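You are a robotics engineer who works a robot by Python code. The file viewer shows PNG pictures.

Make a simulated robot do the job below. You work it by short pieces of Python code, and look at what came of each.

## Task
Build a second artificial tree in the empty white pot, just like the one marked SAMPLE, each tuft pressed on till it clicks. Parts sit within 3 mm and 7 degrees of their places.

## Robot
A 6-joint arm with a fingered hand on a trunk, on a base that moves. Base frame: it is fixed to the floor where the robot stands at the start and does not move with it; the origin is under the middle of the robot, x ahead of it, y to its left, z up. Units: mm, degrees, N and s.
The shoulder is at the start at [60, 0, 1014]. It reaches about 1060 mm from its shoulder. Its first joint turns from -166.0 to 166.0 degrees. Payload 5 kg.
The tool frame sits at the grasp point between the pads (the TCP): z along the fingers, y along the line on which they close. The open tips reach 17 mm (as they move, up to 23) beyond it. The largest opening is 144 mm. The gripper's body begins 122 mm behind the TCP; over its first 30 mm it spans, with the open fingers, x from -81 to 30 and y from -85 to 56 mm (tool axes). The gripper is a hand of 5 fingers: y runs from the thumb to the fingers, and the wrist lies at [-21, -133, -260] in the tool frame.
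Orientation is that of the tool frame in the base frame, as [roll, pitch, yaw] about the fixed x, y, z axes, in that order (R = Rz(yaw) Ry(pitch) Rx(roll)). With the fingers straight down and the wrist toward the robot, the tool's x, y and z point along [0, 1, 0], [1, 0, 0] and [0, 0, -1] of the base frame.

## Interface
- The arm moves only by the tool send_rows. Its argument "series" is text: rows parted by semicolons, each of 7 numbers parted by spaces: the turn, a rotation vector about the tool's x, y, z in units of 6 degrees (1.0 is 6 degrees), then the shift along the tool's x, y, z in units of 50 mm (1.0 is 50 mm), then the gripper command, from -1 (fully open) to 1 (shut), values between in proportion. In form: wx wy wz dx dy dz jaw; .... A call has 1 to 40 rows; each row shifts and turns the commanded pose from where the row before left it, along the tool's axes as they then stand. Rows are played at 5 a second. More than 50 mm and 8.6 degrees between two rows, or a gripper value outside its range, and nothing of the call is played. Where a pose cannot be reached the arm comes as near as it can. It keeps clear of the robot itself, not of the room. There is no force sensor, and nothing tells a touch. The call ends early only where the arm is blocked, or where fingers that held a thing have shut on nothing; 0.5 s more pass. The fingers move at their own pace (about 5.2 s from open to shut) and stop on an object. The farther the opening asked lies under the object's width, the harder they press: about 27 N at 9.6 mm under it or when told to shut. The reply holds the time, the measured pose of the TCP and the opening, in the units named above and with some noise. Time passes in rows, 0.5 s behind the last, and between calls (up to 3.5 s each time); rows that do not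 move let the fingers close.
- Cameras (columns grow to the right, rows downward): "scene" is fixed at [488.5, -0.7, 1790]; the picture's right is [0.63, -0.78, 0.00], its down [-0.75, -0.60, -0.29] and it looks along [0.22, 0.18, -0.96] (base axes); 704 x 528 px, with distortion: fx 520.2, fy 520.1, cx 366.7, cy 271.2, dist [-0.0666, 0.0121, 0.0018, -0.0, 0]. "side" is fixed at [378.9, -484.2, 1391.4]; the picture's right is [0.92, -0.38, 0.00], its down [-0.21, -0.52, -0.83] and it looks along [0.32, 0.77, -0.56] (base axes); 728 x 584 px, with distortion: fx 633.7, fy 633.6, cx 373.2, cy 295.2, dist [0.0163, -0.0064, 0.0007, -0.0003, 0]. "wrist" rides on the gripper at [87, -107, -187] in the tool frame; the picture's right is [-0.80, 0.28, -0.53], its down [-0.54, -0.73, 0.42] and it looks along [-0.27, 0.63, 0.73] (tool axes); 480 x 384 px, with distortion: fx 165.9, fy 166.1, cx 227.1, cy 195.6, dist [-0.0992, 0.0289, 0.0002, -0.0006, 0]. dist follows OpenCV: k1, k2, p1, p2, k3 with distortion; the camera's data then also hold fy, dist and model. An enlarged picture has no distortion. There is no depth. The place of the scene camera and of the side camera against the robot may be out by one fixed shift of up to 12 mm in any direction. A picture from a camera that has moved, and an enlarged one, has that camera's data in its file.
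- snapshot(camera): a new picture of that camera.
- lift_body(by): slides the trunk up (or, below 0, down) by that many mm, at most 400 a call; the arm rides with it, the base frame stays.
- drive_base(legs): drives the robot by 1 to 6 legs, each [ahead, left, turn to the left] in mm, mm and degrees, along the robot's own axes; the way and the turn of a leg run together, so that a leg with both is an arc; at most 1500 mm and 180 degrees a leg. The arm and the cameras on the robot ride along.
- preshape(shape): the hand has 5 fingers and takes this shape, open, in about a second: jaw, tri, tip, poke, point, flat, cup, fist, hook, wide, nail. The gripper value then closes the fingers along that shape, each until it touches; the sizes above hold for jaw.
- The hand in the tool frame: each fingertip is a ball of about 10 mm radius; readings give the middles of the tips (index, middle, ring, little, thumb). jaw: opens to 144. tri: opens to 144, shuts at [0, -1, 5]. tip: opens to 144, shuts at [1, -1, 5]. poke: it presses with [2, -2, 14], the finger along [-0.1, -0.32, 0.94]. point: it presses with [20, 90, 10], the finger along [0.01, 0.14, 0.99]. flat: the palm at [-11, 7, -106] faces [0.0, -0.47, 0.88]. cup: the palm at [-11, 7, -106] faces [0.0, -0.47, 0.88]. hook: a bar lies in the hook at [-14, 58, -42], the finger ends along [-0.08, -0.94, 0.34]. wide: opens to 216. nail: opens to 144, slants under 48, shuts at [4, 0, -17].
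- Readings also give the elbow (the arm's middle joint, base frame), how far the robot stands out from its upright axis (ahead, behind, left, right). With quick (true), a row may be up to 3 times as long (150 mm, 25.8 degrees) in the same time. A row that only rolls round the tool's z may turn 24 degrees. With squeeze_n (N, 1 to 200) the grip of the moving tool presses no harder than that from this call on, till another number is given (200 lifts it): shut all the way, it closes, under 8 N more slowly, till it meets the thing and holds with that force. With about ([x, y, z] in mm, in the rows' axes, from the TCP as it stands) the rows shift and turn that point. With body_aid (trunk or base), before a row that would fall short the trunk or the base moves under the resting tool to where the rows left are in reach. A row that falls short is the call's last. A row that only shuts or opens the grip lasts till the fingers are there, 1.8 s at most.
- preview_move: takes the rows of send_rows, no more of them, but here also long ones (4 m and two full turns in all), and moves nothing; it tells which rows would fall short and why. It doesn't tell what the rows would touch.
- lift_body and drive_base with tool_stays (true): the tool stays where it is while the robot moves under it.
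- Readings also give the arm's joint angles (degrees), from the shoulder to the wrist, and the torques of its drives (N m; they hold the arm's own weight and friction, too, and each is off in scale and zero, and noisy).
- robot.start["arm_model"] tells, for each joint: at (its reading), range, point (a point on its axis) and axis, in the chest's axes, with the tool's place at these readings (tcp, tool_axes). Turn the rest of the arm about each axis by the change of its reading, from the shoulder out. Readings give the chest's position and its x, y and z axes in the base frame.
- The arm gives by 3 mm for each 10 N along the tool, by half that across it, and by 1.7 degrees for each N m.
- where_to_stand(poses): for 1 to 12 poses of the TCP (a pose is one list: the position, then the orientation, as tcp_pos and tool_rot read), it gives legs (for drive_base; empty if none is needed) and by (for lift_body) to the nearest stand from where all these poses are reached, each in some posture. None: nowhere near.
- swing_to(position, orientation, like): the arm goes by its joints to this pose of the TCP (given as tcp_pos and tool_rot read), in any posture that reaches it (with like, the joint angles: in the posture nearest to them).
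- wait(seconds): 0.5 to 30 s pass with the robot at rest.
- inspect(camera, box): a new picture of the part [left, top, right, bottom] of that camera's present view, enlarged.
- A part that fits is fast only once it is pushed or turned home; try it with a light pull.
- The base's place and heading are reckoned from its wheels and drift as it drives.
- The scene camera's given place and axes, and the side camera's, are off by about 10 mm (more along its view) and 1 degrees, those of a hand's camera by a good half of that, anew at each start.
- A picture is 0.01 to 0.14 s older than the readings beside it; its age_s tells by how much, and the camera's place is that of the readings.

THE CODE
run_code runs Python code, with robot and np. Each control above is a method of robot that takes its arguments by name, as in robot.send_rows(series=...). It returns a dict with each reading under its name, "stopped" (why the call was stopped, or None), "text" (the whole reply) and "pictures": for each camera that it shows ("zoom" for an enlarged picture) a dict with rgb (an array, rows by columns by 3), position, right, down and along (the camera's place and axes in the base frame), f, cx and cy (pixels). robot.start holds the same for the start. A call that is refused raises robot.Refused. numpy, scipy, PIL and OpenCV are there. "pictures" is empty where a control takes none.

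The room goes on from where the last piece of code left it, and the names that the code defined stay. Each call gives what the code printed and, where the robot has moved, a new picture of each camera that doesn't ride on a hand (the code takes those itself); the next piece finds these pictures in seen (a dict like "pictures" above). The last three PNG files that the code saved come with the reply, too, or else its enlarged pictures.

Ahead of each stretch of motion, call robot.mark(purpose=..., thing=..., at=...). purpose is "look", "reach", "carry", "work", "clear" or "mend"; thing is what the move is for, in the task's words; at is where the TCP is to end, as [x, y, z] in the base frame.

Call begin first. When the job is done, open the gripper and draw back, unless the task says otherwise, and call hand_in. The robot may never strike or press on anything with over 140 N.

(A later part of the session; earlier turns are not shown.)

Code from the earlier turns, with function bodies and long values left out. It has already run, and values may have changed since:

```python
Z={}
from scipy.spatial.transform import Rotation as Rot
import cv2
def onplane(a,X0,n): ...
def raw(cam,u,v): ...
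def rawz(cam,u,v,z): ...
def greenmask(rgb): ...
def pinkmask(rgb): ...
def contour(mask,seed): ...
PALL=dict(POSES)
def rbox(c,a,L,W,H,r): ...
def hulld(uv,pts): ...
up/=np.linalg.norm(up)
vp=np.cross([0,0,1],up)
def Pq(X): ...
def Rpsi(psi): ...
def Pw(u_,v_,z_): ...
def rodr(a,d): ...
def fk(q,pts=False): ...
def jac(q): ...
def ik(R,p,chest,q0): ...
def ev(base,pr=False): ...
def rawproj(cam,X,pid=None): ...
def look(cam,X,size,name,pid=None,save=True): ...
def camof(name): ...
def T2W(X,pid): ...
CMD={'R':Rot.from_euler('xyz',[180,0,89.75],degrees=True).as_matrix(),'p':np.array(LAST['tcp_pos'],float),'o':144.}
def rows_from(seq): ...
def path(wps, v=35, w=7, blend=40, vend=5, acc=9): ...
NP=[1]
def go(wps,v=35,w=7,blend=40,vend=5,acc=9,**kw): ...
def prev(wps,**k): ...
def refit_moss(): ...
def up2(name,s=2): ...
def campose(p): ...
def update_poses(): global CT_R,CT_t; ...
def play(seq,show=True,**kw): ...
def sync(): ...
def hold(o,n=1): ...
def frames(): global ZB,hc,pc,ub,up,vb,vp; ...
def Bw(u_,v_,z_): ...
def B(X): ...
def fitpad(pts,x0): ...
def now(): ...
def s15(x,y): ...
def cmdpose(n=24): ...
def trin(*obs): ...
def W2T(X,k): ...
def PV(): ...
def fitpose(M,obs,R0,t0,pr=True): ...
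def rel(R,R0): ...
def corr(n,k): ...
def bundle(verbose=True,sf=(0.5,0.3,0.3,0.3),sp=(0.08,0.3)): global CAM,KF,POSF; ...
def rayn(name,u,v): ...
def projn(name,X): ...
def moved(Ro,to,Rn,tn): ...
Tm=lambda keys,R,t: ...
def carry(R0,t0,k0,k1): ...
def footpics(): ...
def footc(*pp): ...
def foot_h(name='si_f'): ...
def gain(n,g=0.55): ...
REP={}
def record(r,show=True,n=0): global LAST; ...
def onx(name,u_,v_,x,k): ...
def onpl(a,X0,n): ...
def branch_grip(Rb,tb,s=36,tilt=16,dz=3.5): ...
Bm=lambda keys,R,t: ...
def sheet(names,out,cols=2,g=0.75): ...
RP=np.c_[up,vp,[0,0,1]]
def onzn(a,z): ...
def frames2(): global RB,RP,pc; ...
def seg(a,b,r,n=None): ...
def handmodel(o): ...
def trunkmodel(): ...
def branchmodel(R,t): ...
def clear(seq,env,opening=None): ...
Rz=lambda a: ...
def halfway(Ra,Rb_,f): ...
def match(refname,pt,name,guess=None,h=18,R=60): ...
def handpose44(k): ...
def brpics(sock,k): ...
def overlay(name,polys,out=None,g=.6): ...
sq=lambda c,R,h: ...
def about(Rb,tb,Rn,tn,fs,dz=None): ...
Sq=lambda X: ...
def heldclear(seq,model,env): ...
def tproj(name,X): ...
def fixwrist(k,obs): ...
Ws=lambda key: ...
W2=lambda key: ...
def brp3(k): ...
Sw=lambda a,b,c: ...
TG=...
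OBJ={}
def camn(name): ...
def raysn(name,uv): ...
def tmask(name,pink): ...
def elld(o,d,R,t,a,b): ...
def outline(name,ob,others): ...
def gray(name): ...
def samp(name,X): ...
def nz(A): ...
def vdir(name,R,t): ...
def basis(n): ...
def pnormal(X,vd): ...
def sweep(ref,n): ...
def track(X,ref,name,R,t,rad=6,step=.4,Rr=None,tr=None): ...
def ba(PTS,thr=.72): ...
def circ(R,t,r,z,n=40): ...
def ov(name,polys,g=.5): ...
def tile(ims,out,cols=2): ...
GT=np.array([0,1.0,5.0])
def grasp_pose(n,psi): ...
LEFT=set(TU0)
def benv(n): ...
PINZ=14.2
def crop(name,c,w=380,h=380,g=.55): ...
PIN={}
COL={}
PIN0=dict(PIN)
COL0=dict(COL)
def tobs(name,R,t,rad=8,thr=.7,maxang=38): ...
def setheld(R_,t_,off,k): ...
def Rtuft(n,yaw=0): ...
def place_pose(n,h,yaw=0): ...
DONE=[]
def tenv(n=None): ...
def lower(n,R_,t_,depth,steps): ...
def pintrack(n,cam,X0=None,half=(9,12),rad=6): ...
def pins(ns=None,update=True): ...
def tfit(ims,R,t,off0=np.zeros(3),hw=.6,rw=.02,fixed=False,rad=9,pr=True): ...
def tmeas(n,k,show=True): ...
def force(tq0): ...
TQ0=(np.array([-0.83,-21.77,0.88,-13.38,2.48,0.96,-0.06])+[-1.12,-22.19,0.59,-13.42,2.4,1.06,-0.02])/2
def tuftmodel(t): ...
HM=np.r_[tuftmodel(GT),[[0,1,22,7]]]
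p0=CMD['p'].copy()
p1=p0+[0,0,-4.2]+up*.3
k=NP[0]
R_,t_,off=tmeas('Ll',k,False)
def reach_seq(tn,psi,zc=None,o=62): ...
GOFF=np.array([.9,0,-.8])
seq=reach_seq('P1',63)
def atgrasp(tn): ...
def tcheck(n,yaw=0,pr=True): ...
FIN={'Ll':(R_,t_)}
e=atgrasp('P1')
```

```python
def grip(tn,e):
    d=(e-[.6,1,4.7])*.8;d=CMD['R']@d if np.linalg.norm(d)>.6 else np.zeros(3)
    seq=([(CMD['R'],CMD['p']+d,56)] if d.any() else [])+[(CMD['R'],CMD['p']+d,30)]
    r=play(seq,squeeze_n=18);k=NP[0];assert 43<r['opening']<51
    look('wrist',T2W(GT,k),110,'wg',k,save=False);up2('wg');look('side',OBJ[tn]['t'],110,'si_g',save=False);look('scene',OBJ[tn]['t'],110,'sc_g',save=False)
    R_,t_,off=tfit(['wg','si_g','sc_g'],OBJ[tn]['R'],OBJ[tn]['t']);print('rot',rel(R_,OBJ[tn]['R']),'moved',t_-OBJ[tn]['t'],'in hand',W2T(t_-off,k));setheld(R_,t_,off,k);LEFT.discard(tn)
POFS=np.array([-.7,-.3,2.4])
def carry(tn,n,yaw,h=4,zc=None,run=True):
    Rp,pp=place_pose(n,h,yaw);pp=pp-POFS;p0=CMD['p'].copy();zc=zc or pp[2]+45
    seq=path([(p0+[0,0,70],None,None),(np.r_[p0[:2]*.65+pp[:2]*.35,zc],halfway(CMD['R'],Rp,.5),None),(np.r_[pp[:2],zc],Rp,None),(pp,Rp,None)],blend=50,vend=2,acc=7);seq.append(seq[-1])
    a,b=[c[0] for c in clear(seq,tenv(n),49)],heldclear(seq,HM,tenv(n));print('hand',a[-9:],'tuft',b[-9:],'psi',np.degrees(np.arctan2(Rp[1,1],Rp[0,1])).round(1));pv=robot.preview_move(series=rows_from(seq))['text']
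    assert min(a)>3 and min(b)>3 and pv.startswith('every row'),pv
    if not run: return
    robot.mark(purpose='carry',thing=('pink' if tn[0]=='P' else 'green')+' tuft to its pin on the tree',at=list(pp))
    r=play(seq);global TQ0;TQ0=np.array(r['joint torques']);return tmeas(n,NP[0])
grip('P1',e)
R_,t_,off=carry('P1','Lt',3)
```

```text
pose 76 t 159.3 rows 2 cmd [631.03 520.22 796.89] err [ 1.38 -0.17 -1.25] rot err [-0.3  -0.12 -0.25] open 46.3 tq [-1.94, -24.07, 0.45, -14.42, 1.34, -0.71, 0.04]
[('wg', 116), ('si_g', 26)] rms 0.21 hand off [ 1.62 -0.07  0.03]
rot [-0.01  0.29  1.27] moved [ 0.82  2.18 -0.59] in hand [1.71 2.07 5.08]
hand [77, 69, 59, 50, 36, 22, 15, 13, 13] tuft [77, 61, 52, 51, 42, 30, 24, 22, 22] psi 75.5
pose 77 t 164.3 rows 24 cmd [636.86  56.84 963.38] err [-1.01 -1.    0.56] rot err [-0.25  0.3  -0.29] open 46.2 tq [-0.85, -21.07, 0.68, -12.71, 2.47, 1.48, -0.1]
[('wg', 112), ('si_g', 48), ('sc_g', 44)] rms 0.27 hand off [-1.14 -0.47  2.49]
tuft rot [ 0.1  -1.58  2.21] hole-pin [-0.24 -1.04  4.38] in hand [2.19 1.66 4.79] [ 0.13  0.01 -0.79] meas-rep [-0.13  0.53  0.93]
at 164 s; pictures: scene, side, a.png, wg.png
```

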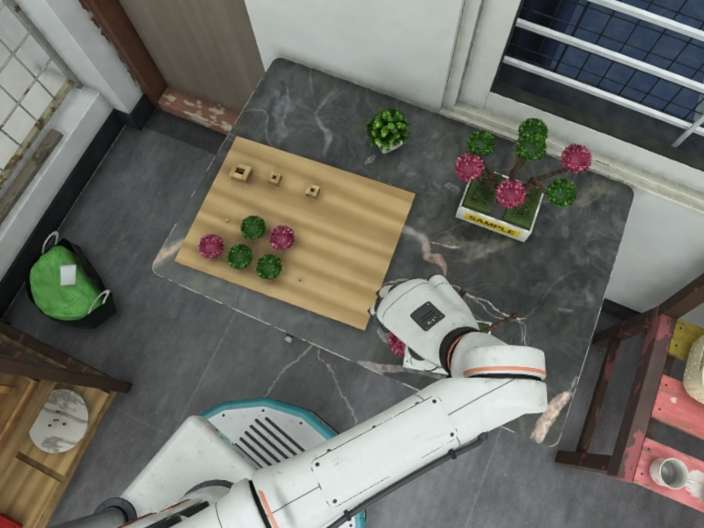

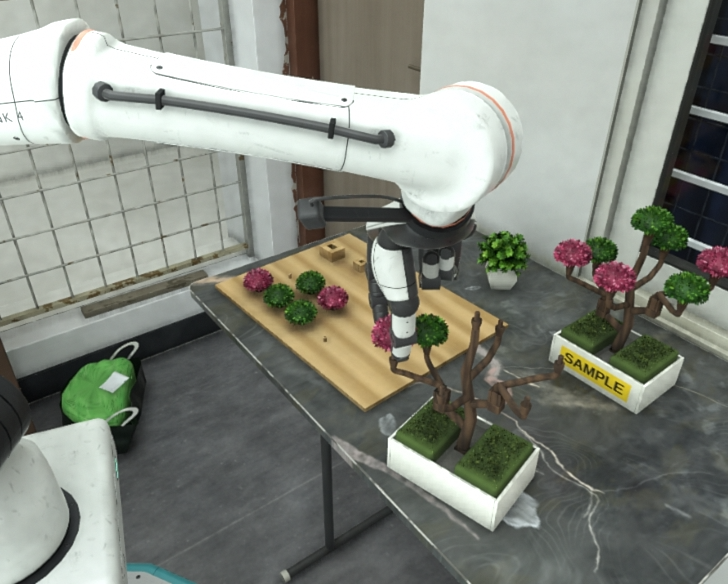

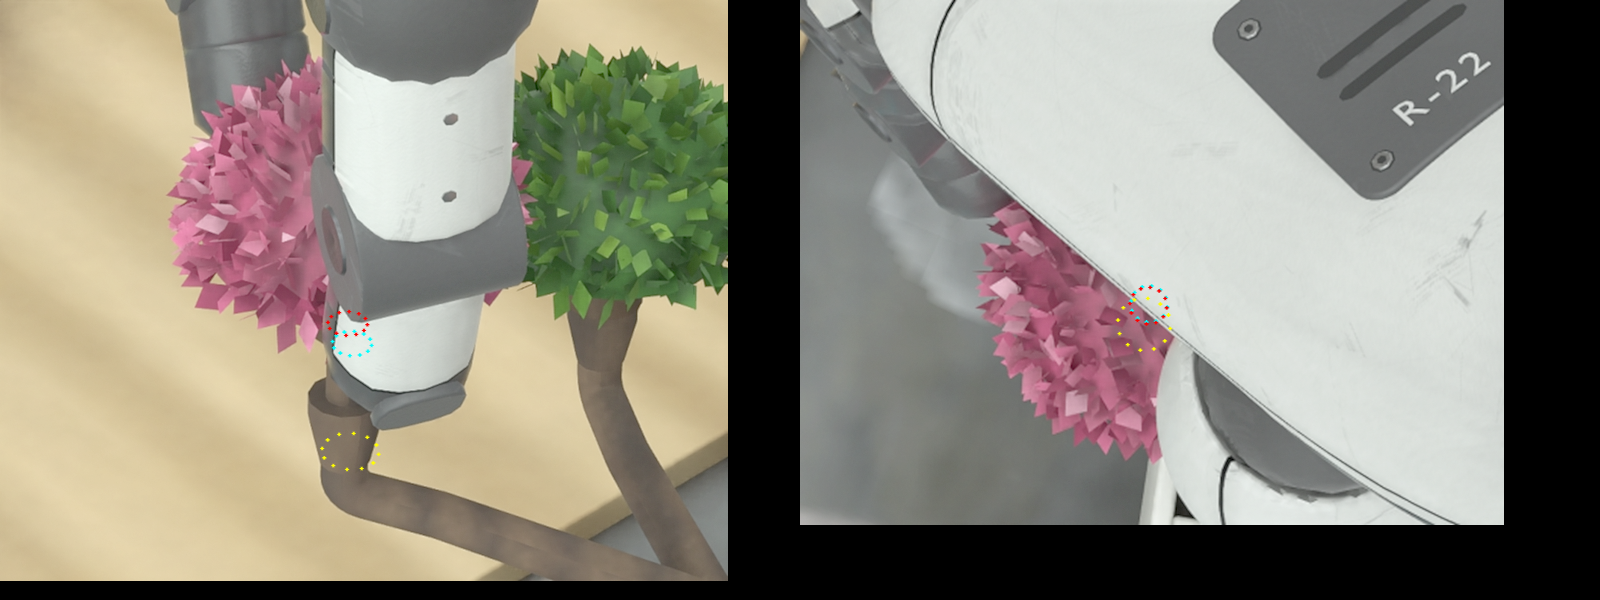

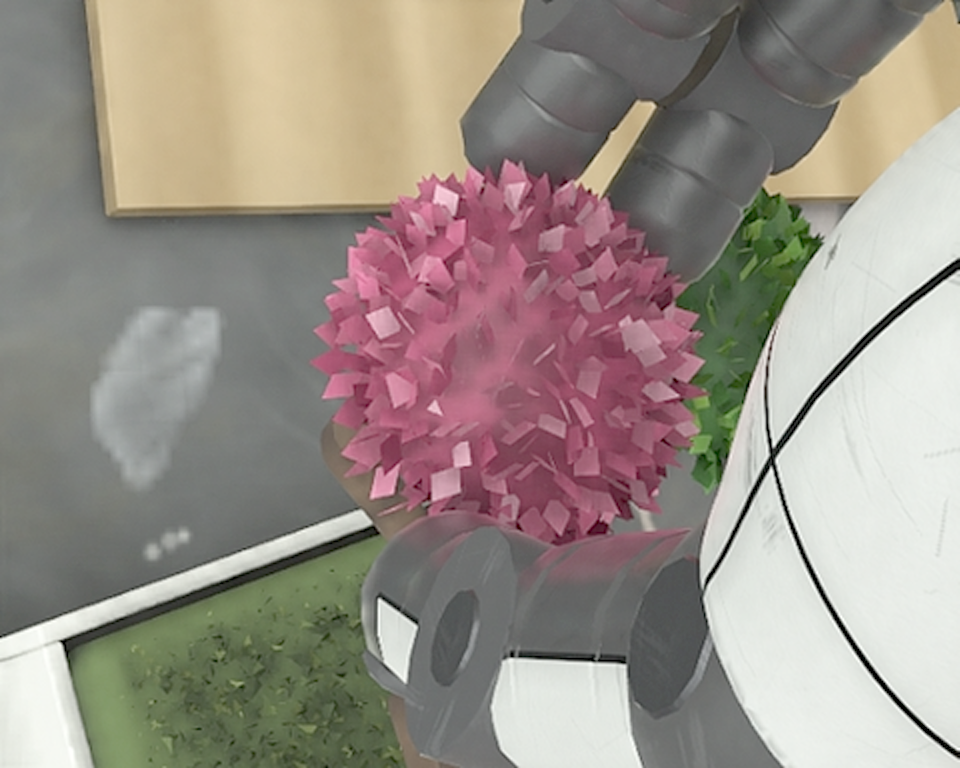

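```python
def brown(rgb):
    a=rgb.astype(np.float32)+3;r=a[...,0]/a[...,1];v=a.max(-1)
    return (np.clip((r-1.08)/.12,0,1)*np.clip((1.9-r)/.2,0,1)*np.clip((150-v)/30,0,1)*np.clip((1.02-a[...,2]/a[...,1])/.1,0,1)).astype(np.float32)
def pintrack(n,cam,dz=1,half=(9,12),rad=7):
    pre={'side':'si_','scene':'sc_'}[cam];X=COL0[n]+[0,0,dz]
    look(cam,Pw(*TG[n])-[0,0,PINZ+6],50,pre+'pt',save=False)
    d=camn(pre+'pt')[1]-X;d/=np.linalg.norm(d);a=np.cross([0,0,1],d);a/=np.linalg.norm(a);b=np.cross(d,a);st=.2
    def grid(hx,hy): gx,gy=np.meshgrid(np.arange(-hx,hx+1e-6,st),np.arange(-hy,hy+1e-6,st));return X+gx[...,None]*a+gy[...,None]*b
    def col(name,G):
        uv=projn(name,G.reshape(-1,3)).reshape(*G.shape[:2],2).astype(np.float32);return cv2.remap(cv2.GaussianBlur(brown(Z[name]['rgb']),(0,0),1),uv[...,0],uv[...,1],cv2.INTER_LINEAR)
    hx,hy=half if cam=='side' else (8,8)
    M=cv2.matchTemplate(col(pre+'pt',grid(hx+rad,hy+rad)),col(pre+'r'+n,grid(hx,hy)),cv2.TM_CCOEFF_NORMED);j,i=np.unravel_index(M.argmax(),M.shape)
    sub=lambda a,b,c:0.5*(a-c)/(a-2*b+c)
    if not(0<i<M.shape[1]-1 and 0<j<M.shape[0]-1): return None,0
    P=X+a*((i+sub(*M[j,i-1:i+2]))*st-rad)+b*((j+sub(*M[j-1:j+2,i]))*st-rad);o=camn(pre+'pt')[1]
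    return (o,(P-o)/np.linalg.norm(P-o),X,a@(P-X),b@(P-X)),M.max()
tile([np.repeat((brown(Z[p+n]['rgb'])*255).astype(np.uint8)[100:500,200:600,None],3,2) for p in('si_r','sc_r') for n in TG],'b',5)
A,c=pintrack('Lt','side',dz=-15,half=(10,6),rad=4);print(A[3:],c)
tcheck('Ll');R1,t1=FIN['Ll'];t1=Pw(*(Sq(OBJ['SLl']['t'])+[-3.95,3.18,-3.39]));R1=RP@Rot.from_rotvec(np.radians([-1.97,-2.39,4.67])).as_matrix()
hl=t1+R1@[0,0,-22.8];print('Ll collar moved',RP.T@(hl-COL0['Ll']))
L0=np.linalg.norm(A[2]-COL0['Ll']);ls=np.linalg.norm(A[2]-A[0])+np.arange(-6,6,.02);P=A[0]+ls[:,None]*A[1];P=P[np.abs(np.linalg.norm(P-hl,axis=1)-L0).argmin()];print('Lt elbow moved',RP.T@(P-A[2]))
pins(['top','back','front','Rt','Rl'],False)
```

```text
(np.float64(-0.7265386402607672), np.float64(1.4619615614414352)) 0.98996836
[('si_k', 115)] rms 0.24 hand off [0. 0. 0.]
  Ll rot [-1.37 -2.32  4.38] vs sample [-5.53  6.05 -5.55]
Ll collar moved [-2.43  1.29 -2.05]
Lt elbow moved [-1.81  1.3   0.15]
  pin top side only: right -2.7 up 1.8 ncc 0.99
  pin back moved [-3.25  1.23 -0.57] ncc 0.83 0.97
  pin front side only: right -1.1 up 0.7 ncc 0.89
  pin Rt moved [-3.3   1.48  1.48] ncc 0.98 0.98
  pin Rl side only: right -2.1 up 2.8 ncc 0.98
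at 164 s; pictures: b.png
```

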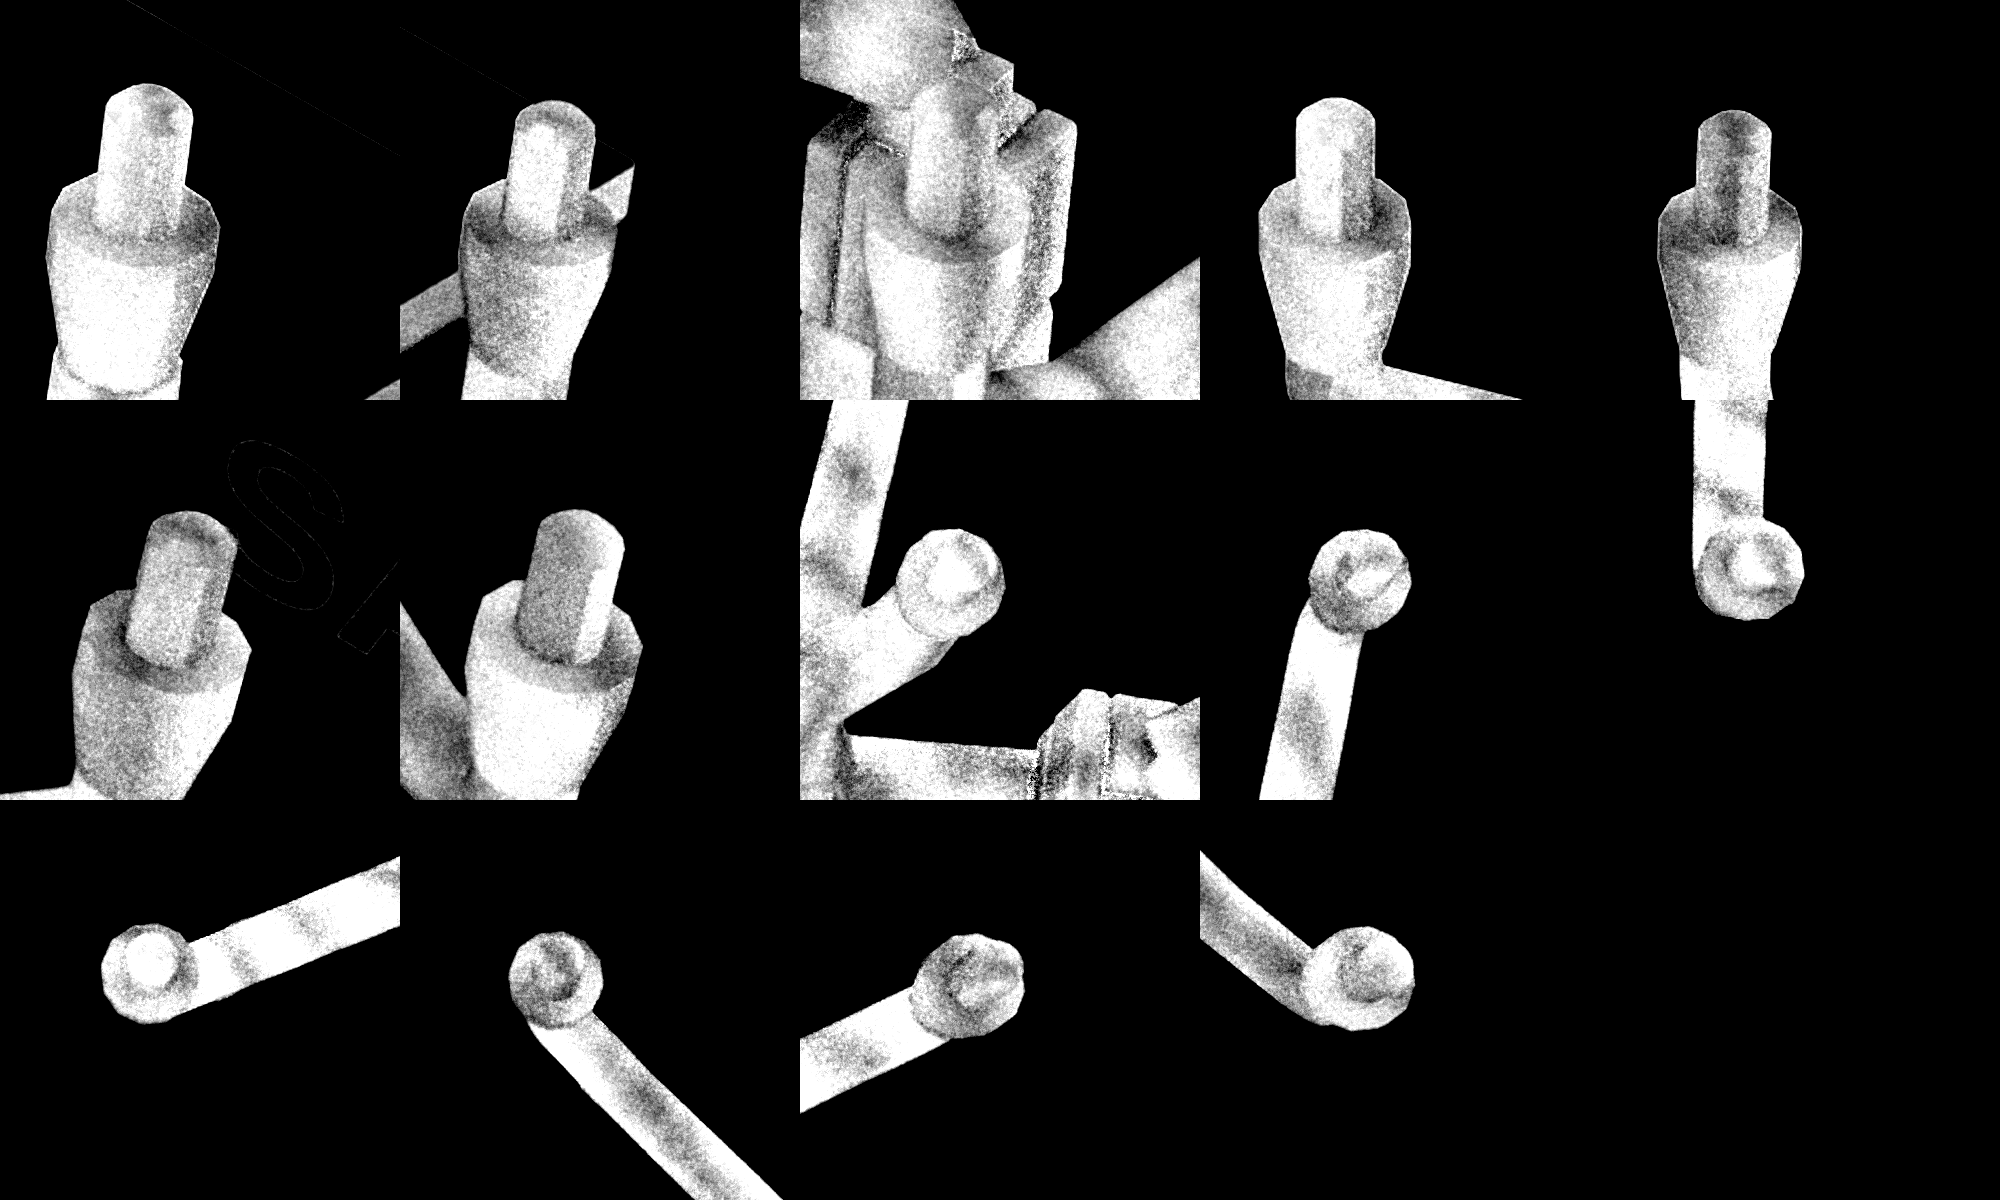

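```python
FIN['Ll']=(R1,t1)
PIN['Lt']=PIN0['Lt']+RP@[-2.2,2.1,.15];COL['Lt']=COL0['Lt']+RP@[-2.05,1.8,.15]
def elbow(n):
    A,c=pintrack(n,'side',dz=-17,half=(10,4.5),rad=7)
    if A: print('  elbow right %.1f up %.1f'%A[3:],'ncc %.2f'%c)
seq=lower('Lt',R_,t_,3,[.12,.32,.52,.7,.87,1,1])
robot.mark(purpose='work',thing='press pink tuft onto its pin',at=list(seq[-1][1]+[0,0,-7]))
r=play(seq);k=NP[0];R_,t_,off=tmeas('Lt',k);elbow('Lt');pins(['top','Rt'],False);print(force(TQ0))
```

```text
pose 78 t 165.8 rows 7 cmd [637.55  58.37 955.08] err [-0.92 -0.46  2.01] rot err [-0.19  0.18 -0.26] open 46.2 tq [-1.08, -19.4, 0.4, -12.38, 2.06, 1.2, -0.19]
[('wg', 112), ('si_g', 46), ('sc_g', 41)] rms 0.26 hand off [-1.92 -1.12  3.52]
tuft rot [-0.1  -1.45  1.98] hole-pin [ 0.21 -1.1  -1.92] in hand [2.21 1.66 4.73] [-0.07  0.15 -1.02] meas-rep [-1.   -0.66  0.51]
  elbow right -2.1 up 0.3 ncc 0.99
  pin top side only: right -4.1 up 1.6 ncc 0.98
  pin Rt moved [-3.96  0.07  2.01] ncc 0.98 0.97
(array([-0.48, -0.33,  2.57]), array([-0.31,  0.45, -0.46, -0.1 ,  0.09, -0.03]))
at 166 s; pictures: scene, side, a.png, wg.png
```

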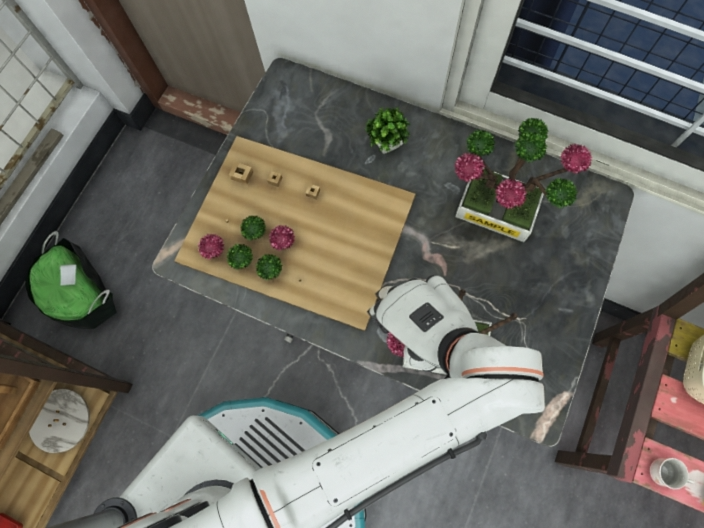

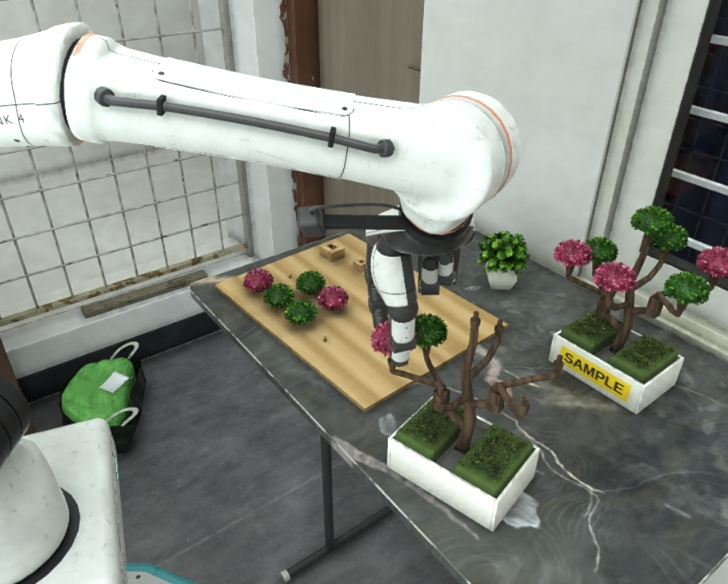

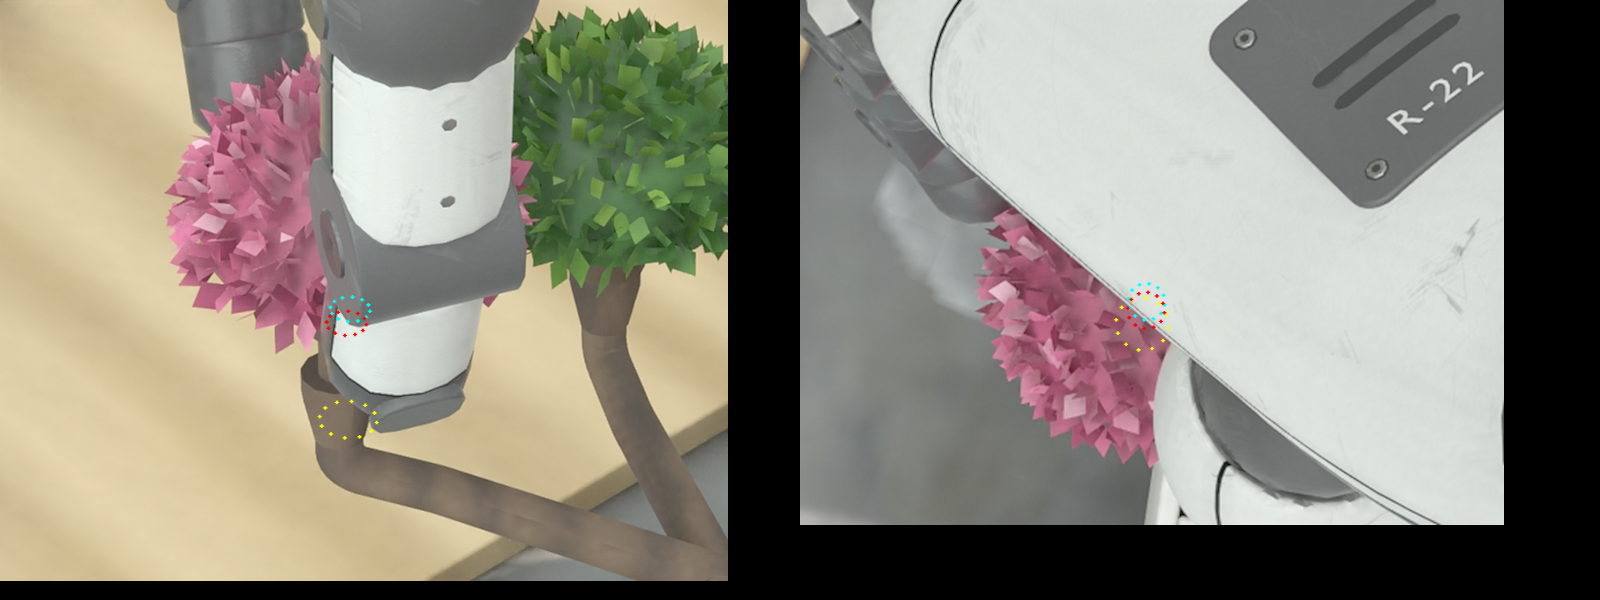

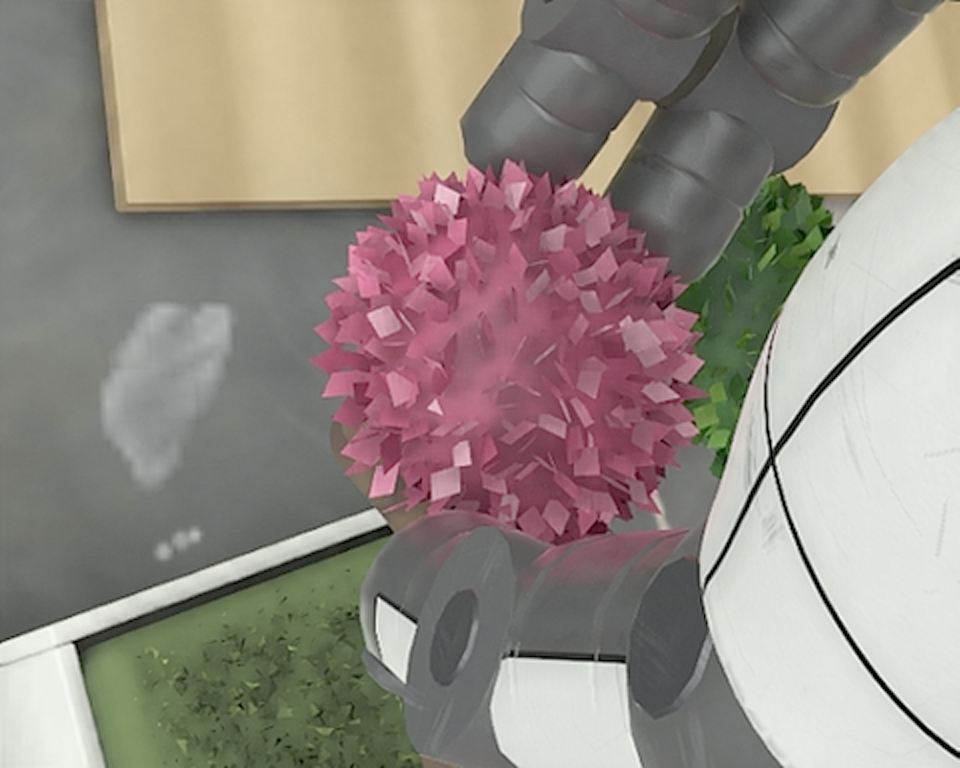

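```python
p0=CMD['p'].copy()
r=play([(CMD['R'],p0-up*a+vp*b+[0,0,z],30) for a,b,z in[(.8,.1,.5),(1.6,.2,.5),(2.1,.2,0),(2.1,.2,-1),(2.1,.2,-1)]]);k=NP[0];R_,t_,off=tmeas('Lt',k);elbow('Lt');pins(['top','Rt'],False);print(force(TQ0))
```

```text
pose 79 t 166.9 rows 5 cmd [636.7   60.3  954.08] err [-0.3  -1.43  1.78] rot err [-0.26  0.06 -0.23] open 46.2 tq [-1.8, -18.32, 0.69, -11.1, 2.25, 1.24, -0.08]
[('wg', 109), ('si_g', 47), ('sc_g', 38)] rms 0.26 hand off [-0.76 -1.56  4.15]
tuft rot [-0.12 -1.38  2.11] hole-pin [-0.86 -0.15 -2.15] in hand [2.16 1.54 4.6 ] [-0.08  0.23 -0.88] meas-rep [-0.46 -0.13  1.37]
  elbow right -2.2 up 0.4 ncc 0.99
  pin top side only: right -4.2 up 1.9 ncc 0.98
  pin Rt moved [-4.2   0.32  2.12] ncc 0.97 0.97
(array([ 0.92, -1.48,  5.22]), array([-0.17,  0.32, -0.31, -0.06,  0.04,  0.07]))
at 167 s; pictures: scene, side, a.png, wg.png
```

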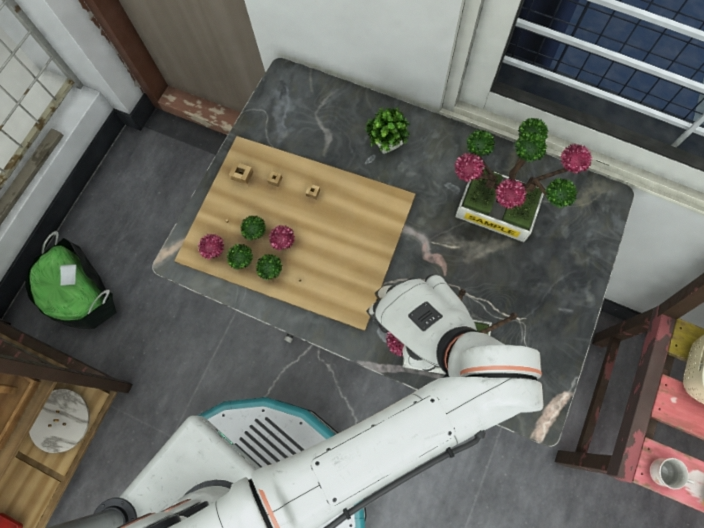

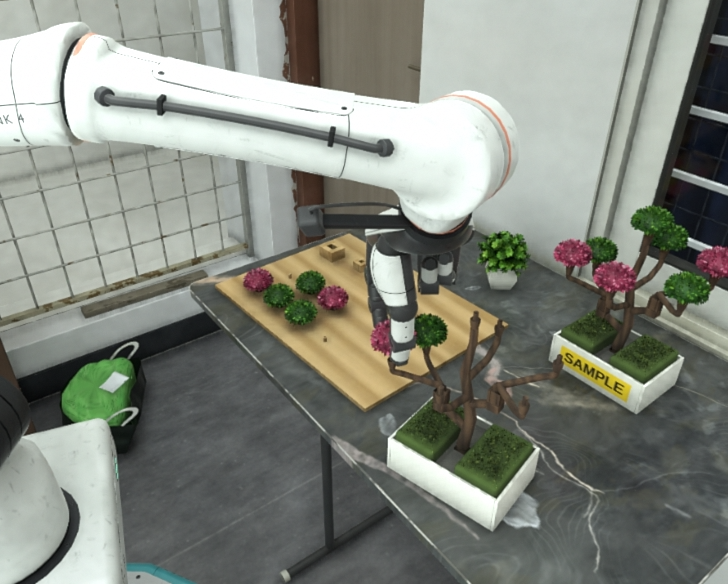

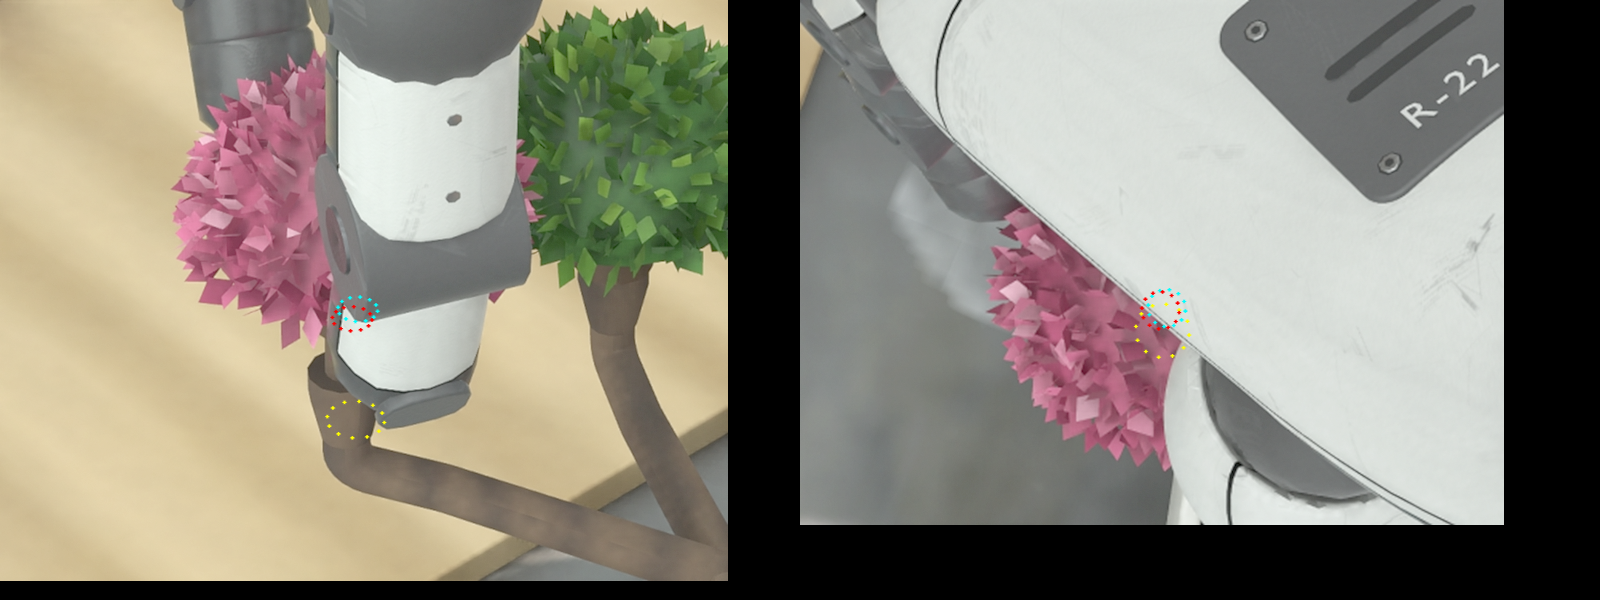

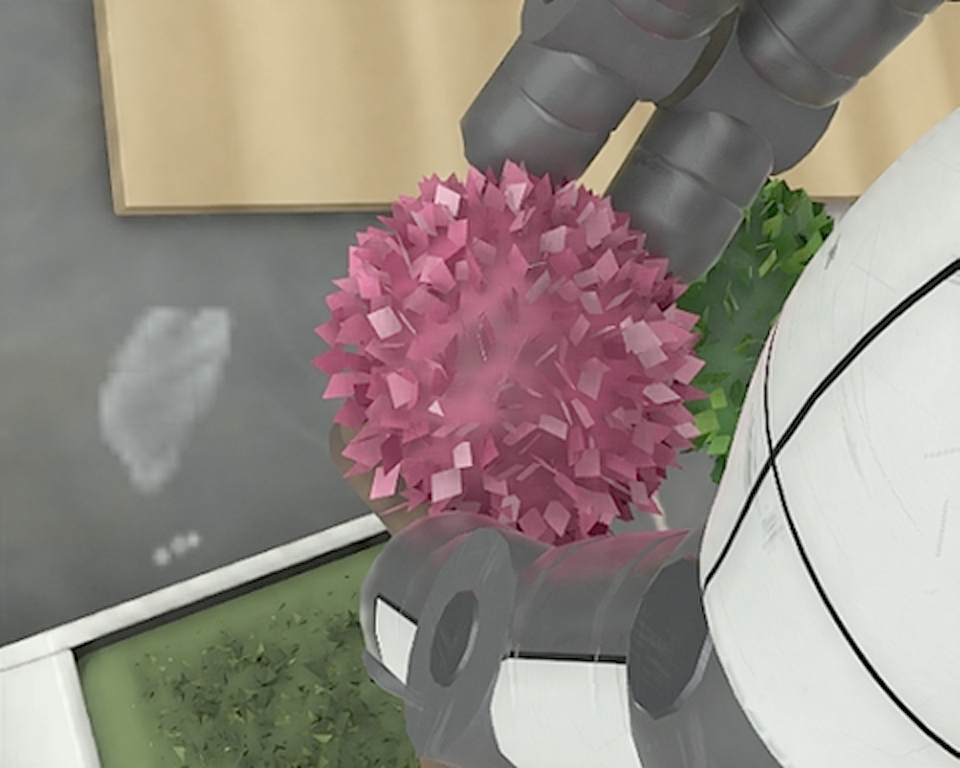

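```python
p0=CMD['p'].copy()
r=play([(CMD['R'],p0+up*a+vp*b+[0,0,z],30) for a,b,z in[(-.3,-.4,1.6),(-.8,-.9,1.8),(-1.2,-1.3,1.3),(-1.2,-1.3,.3),(-1.2,-1.3,0)]]);k=NP[0];R_,t_,off=tmeas('Lt',k);elbow('Lt');pins(['top','Rt'],False);print(force(TQ0))
```

```text
pose 80 t 168.4 rows 5 cmd [634.98  60.71 954.08] err [-0.28 -1.39  1.48] rot err [-0.25  0.22 -0.25] open 45.5 tq [-2.33, -19.76, 0.29, -12.32, 2.42, 1.4, 0.02]
[('wg', 114), ('si_g', 47), ('sc_g', 38)] rms 0.25 hand off [-0.93 -1.06  3.54]
tuft rot [-0.73 -1.22  2.41] hole-pin [-2.38 -1.28 -2.86] in hand [1.75 1.58 4.72] [-0.69  0.4  -0.58] meas-rep [-0.65  0.33  1.07]
  elbow right -2.2 up 0.2 ncc 0.99
  pin top side only: right -4.2 up 1.4 ncc 0.98
  pin Rt moved [-3.87 -0.28  2.05] ncc 0.98 0.98
(array([ 0.7 , -1.36,  2.43]), array([-0.82,  0.17, -0.45, -0.16, -0.  ,  0.15]))
at 168 s; pictures: scene, side, a.png, wg.png
```

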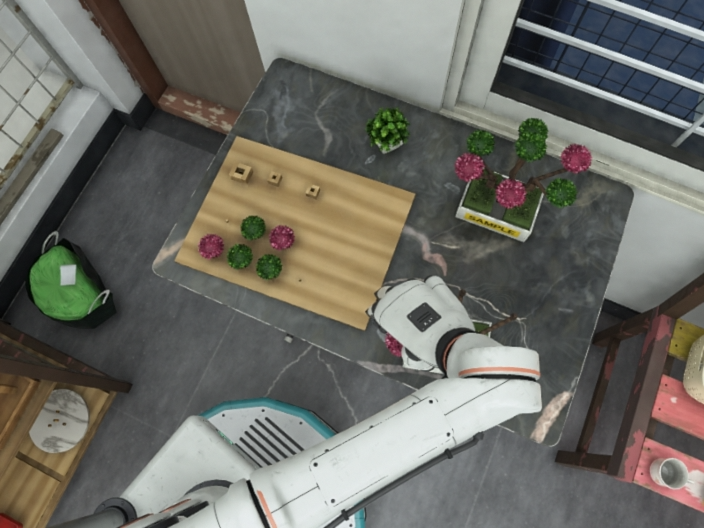

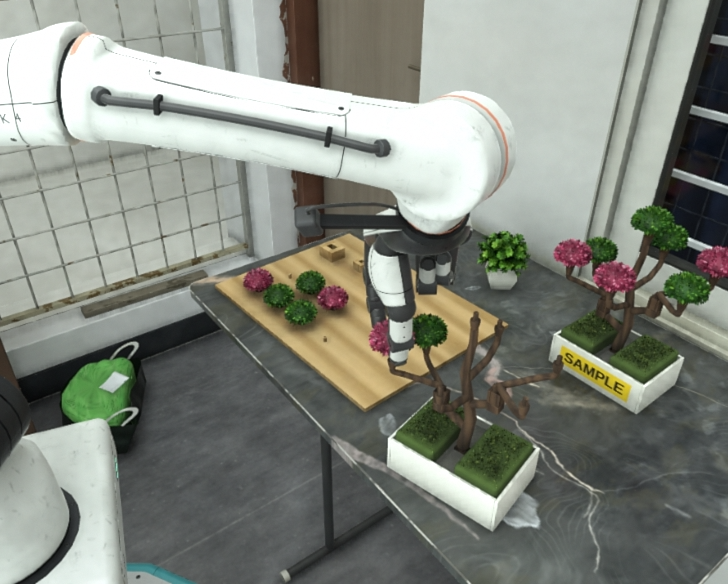

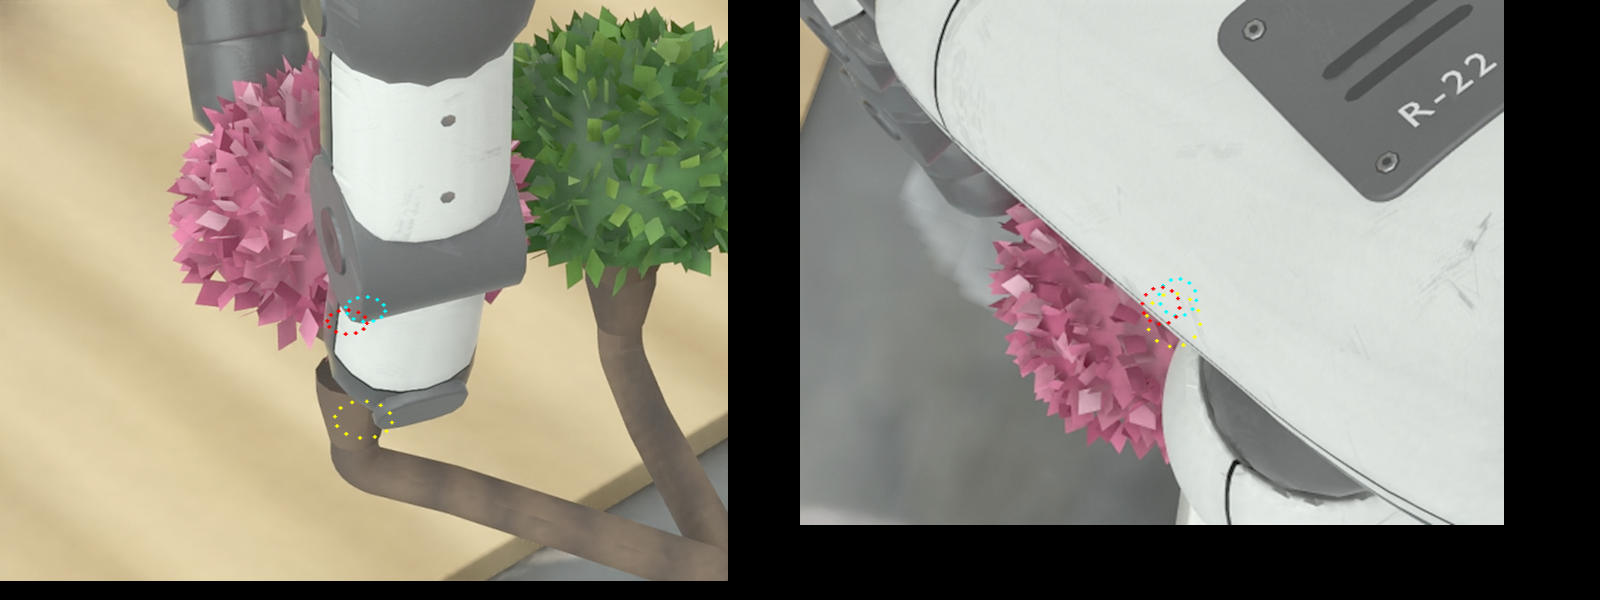

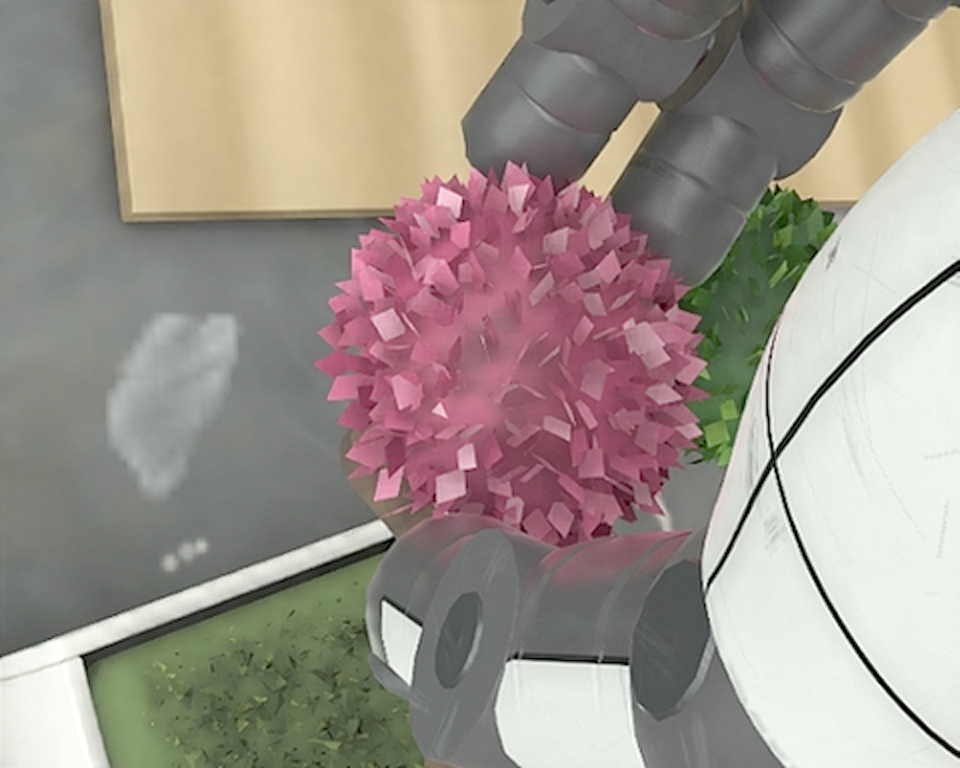

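```python
p0=CMD['p'].copy()
r=play([(CMD['R'],p0+up*a+vp*b+[0,0,z],30) for a,b,z in[(.7,0,-.5),(.9,0,-1.5),(.9,-.1,-2.7),(.9,-.1,-3.2)]]);k=NP[0];R_,t_,off=tmeas('Lt',k);elbow('Lt');pins(['top','Rt'],False);print(force(TQ0))
```

```text
pose 81 t 169.3 rows 4 cmd [635.33  59.88 950.88] err [-1.14 -0.92  0.91] rot err [-0.12  0.17 -0.17] open 46.0 tq [-1.28, -20.33, 0.53, -12.5, 2.55, 1.74, 0.01]
[('wg', 112), ('si_g', 48), ('sc_g', 38)] rms 0.24 hand off [-1.76 -0.48  3.31]
tuft rot [-0.01 -1.89  2.54] hole-pin [-1.94 -1.32 -6.36] in hand [1.47 1.58 4.79] [ 0.02 -0.29 -0.46] meas-rep [-0.62  0.44  1.39]
  elbow right -2.3 up 0.1 ncc 0.97
  pin top side only: right -4.4 up 1.4 ncc 0.98
  pin Rt moved [-3.97 -0.45  2.14] ncc 0.98 0.98
(array([ 1.08, -0.19,  0.78]), array([ 0.03,  0.42, -0.3 , -0.03,  0.06,  0.07]))
at 169 s; pictures: scene, side, a.png, wg.png
```

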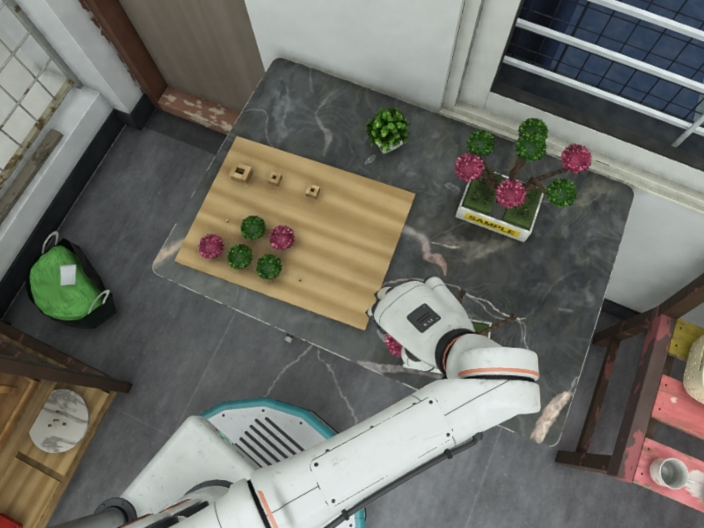

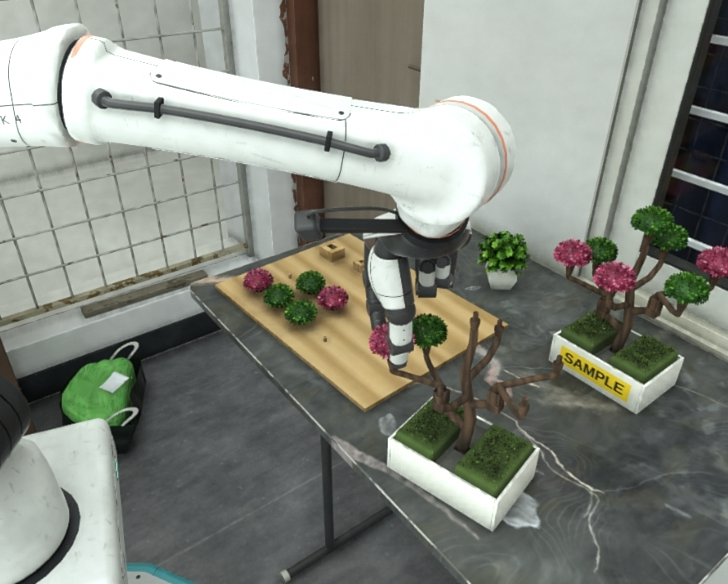

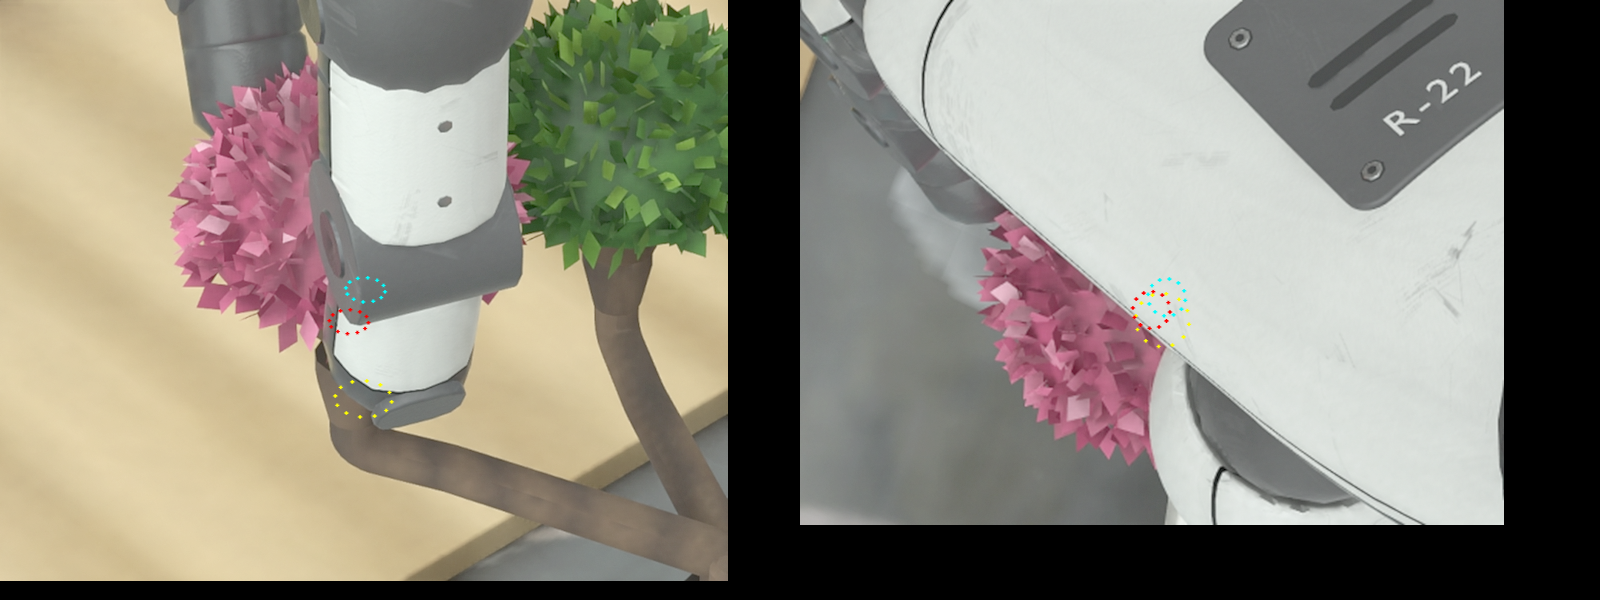

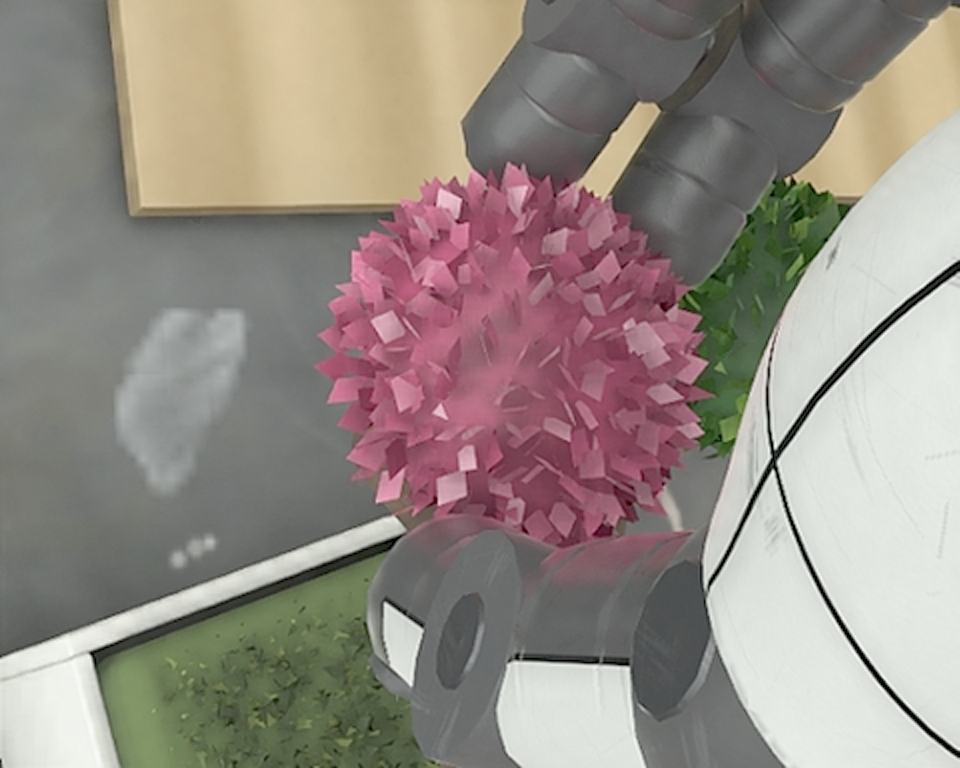

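```python
def press(dz,du,dv):
    p0=CMD['p'].copy();return play([(CMD['R'],p0+(up*du+vp*dv)*f+[0,0,-dz*f],30) for f in(.15,.36,.57,.76,.91,1,1)])
r=press(12,.5,-1.0);k=NP[0];R_,t_,off=tmeas('Lt',k);elbow('Lt');pins(['top','Rt'],False);print(force(TQ0))
```

```text
pose 82 t 170.8 rows 7 cmd [634.7   58.95 938.88] err [-1.42 -0.04  5.87] rot err [-0.17 -0.03 -0.28] open 45.7 tq [-1.45, -14.95, 0.25, -9.2, 1.16, 0.05, -0.23]
[('wg', 125), ('si_g', 45), ('sc_g', 39)] rms 0.24 hand off [-2.14 -0.4   7.61]
tuft rot [ 1.17 -2.38  2.54] hole-pin [ -1.85  -2.49 -13.39] in hand [1.96 1.57 4.12] [ 1.18 -0.81 -0.48] meas-rep [-0.72 -0.36  0.74]
  elbow right -3.2 up -5.3 ncc 0.45
  pin top side only: right -4.3 up 1.9 ncc 0.98
  pin Rt moved [-4.27  0.24  2.15] ncc 0.98 0.97
(array([-1.14, -1.96, 12.29]), array([-0.46,  0.37, -0.46, -0.11,  0.04,  0.11]))
at 171 s; pictures: scene, side, a.png, wg.png
```

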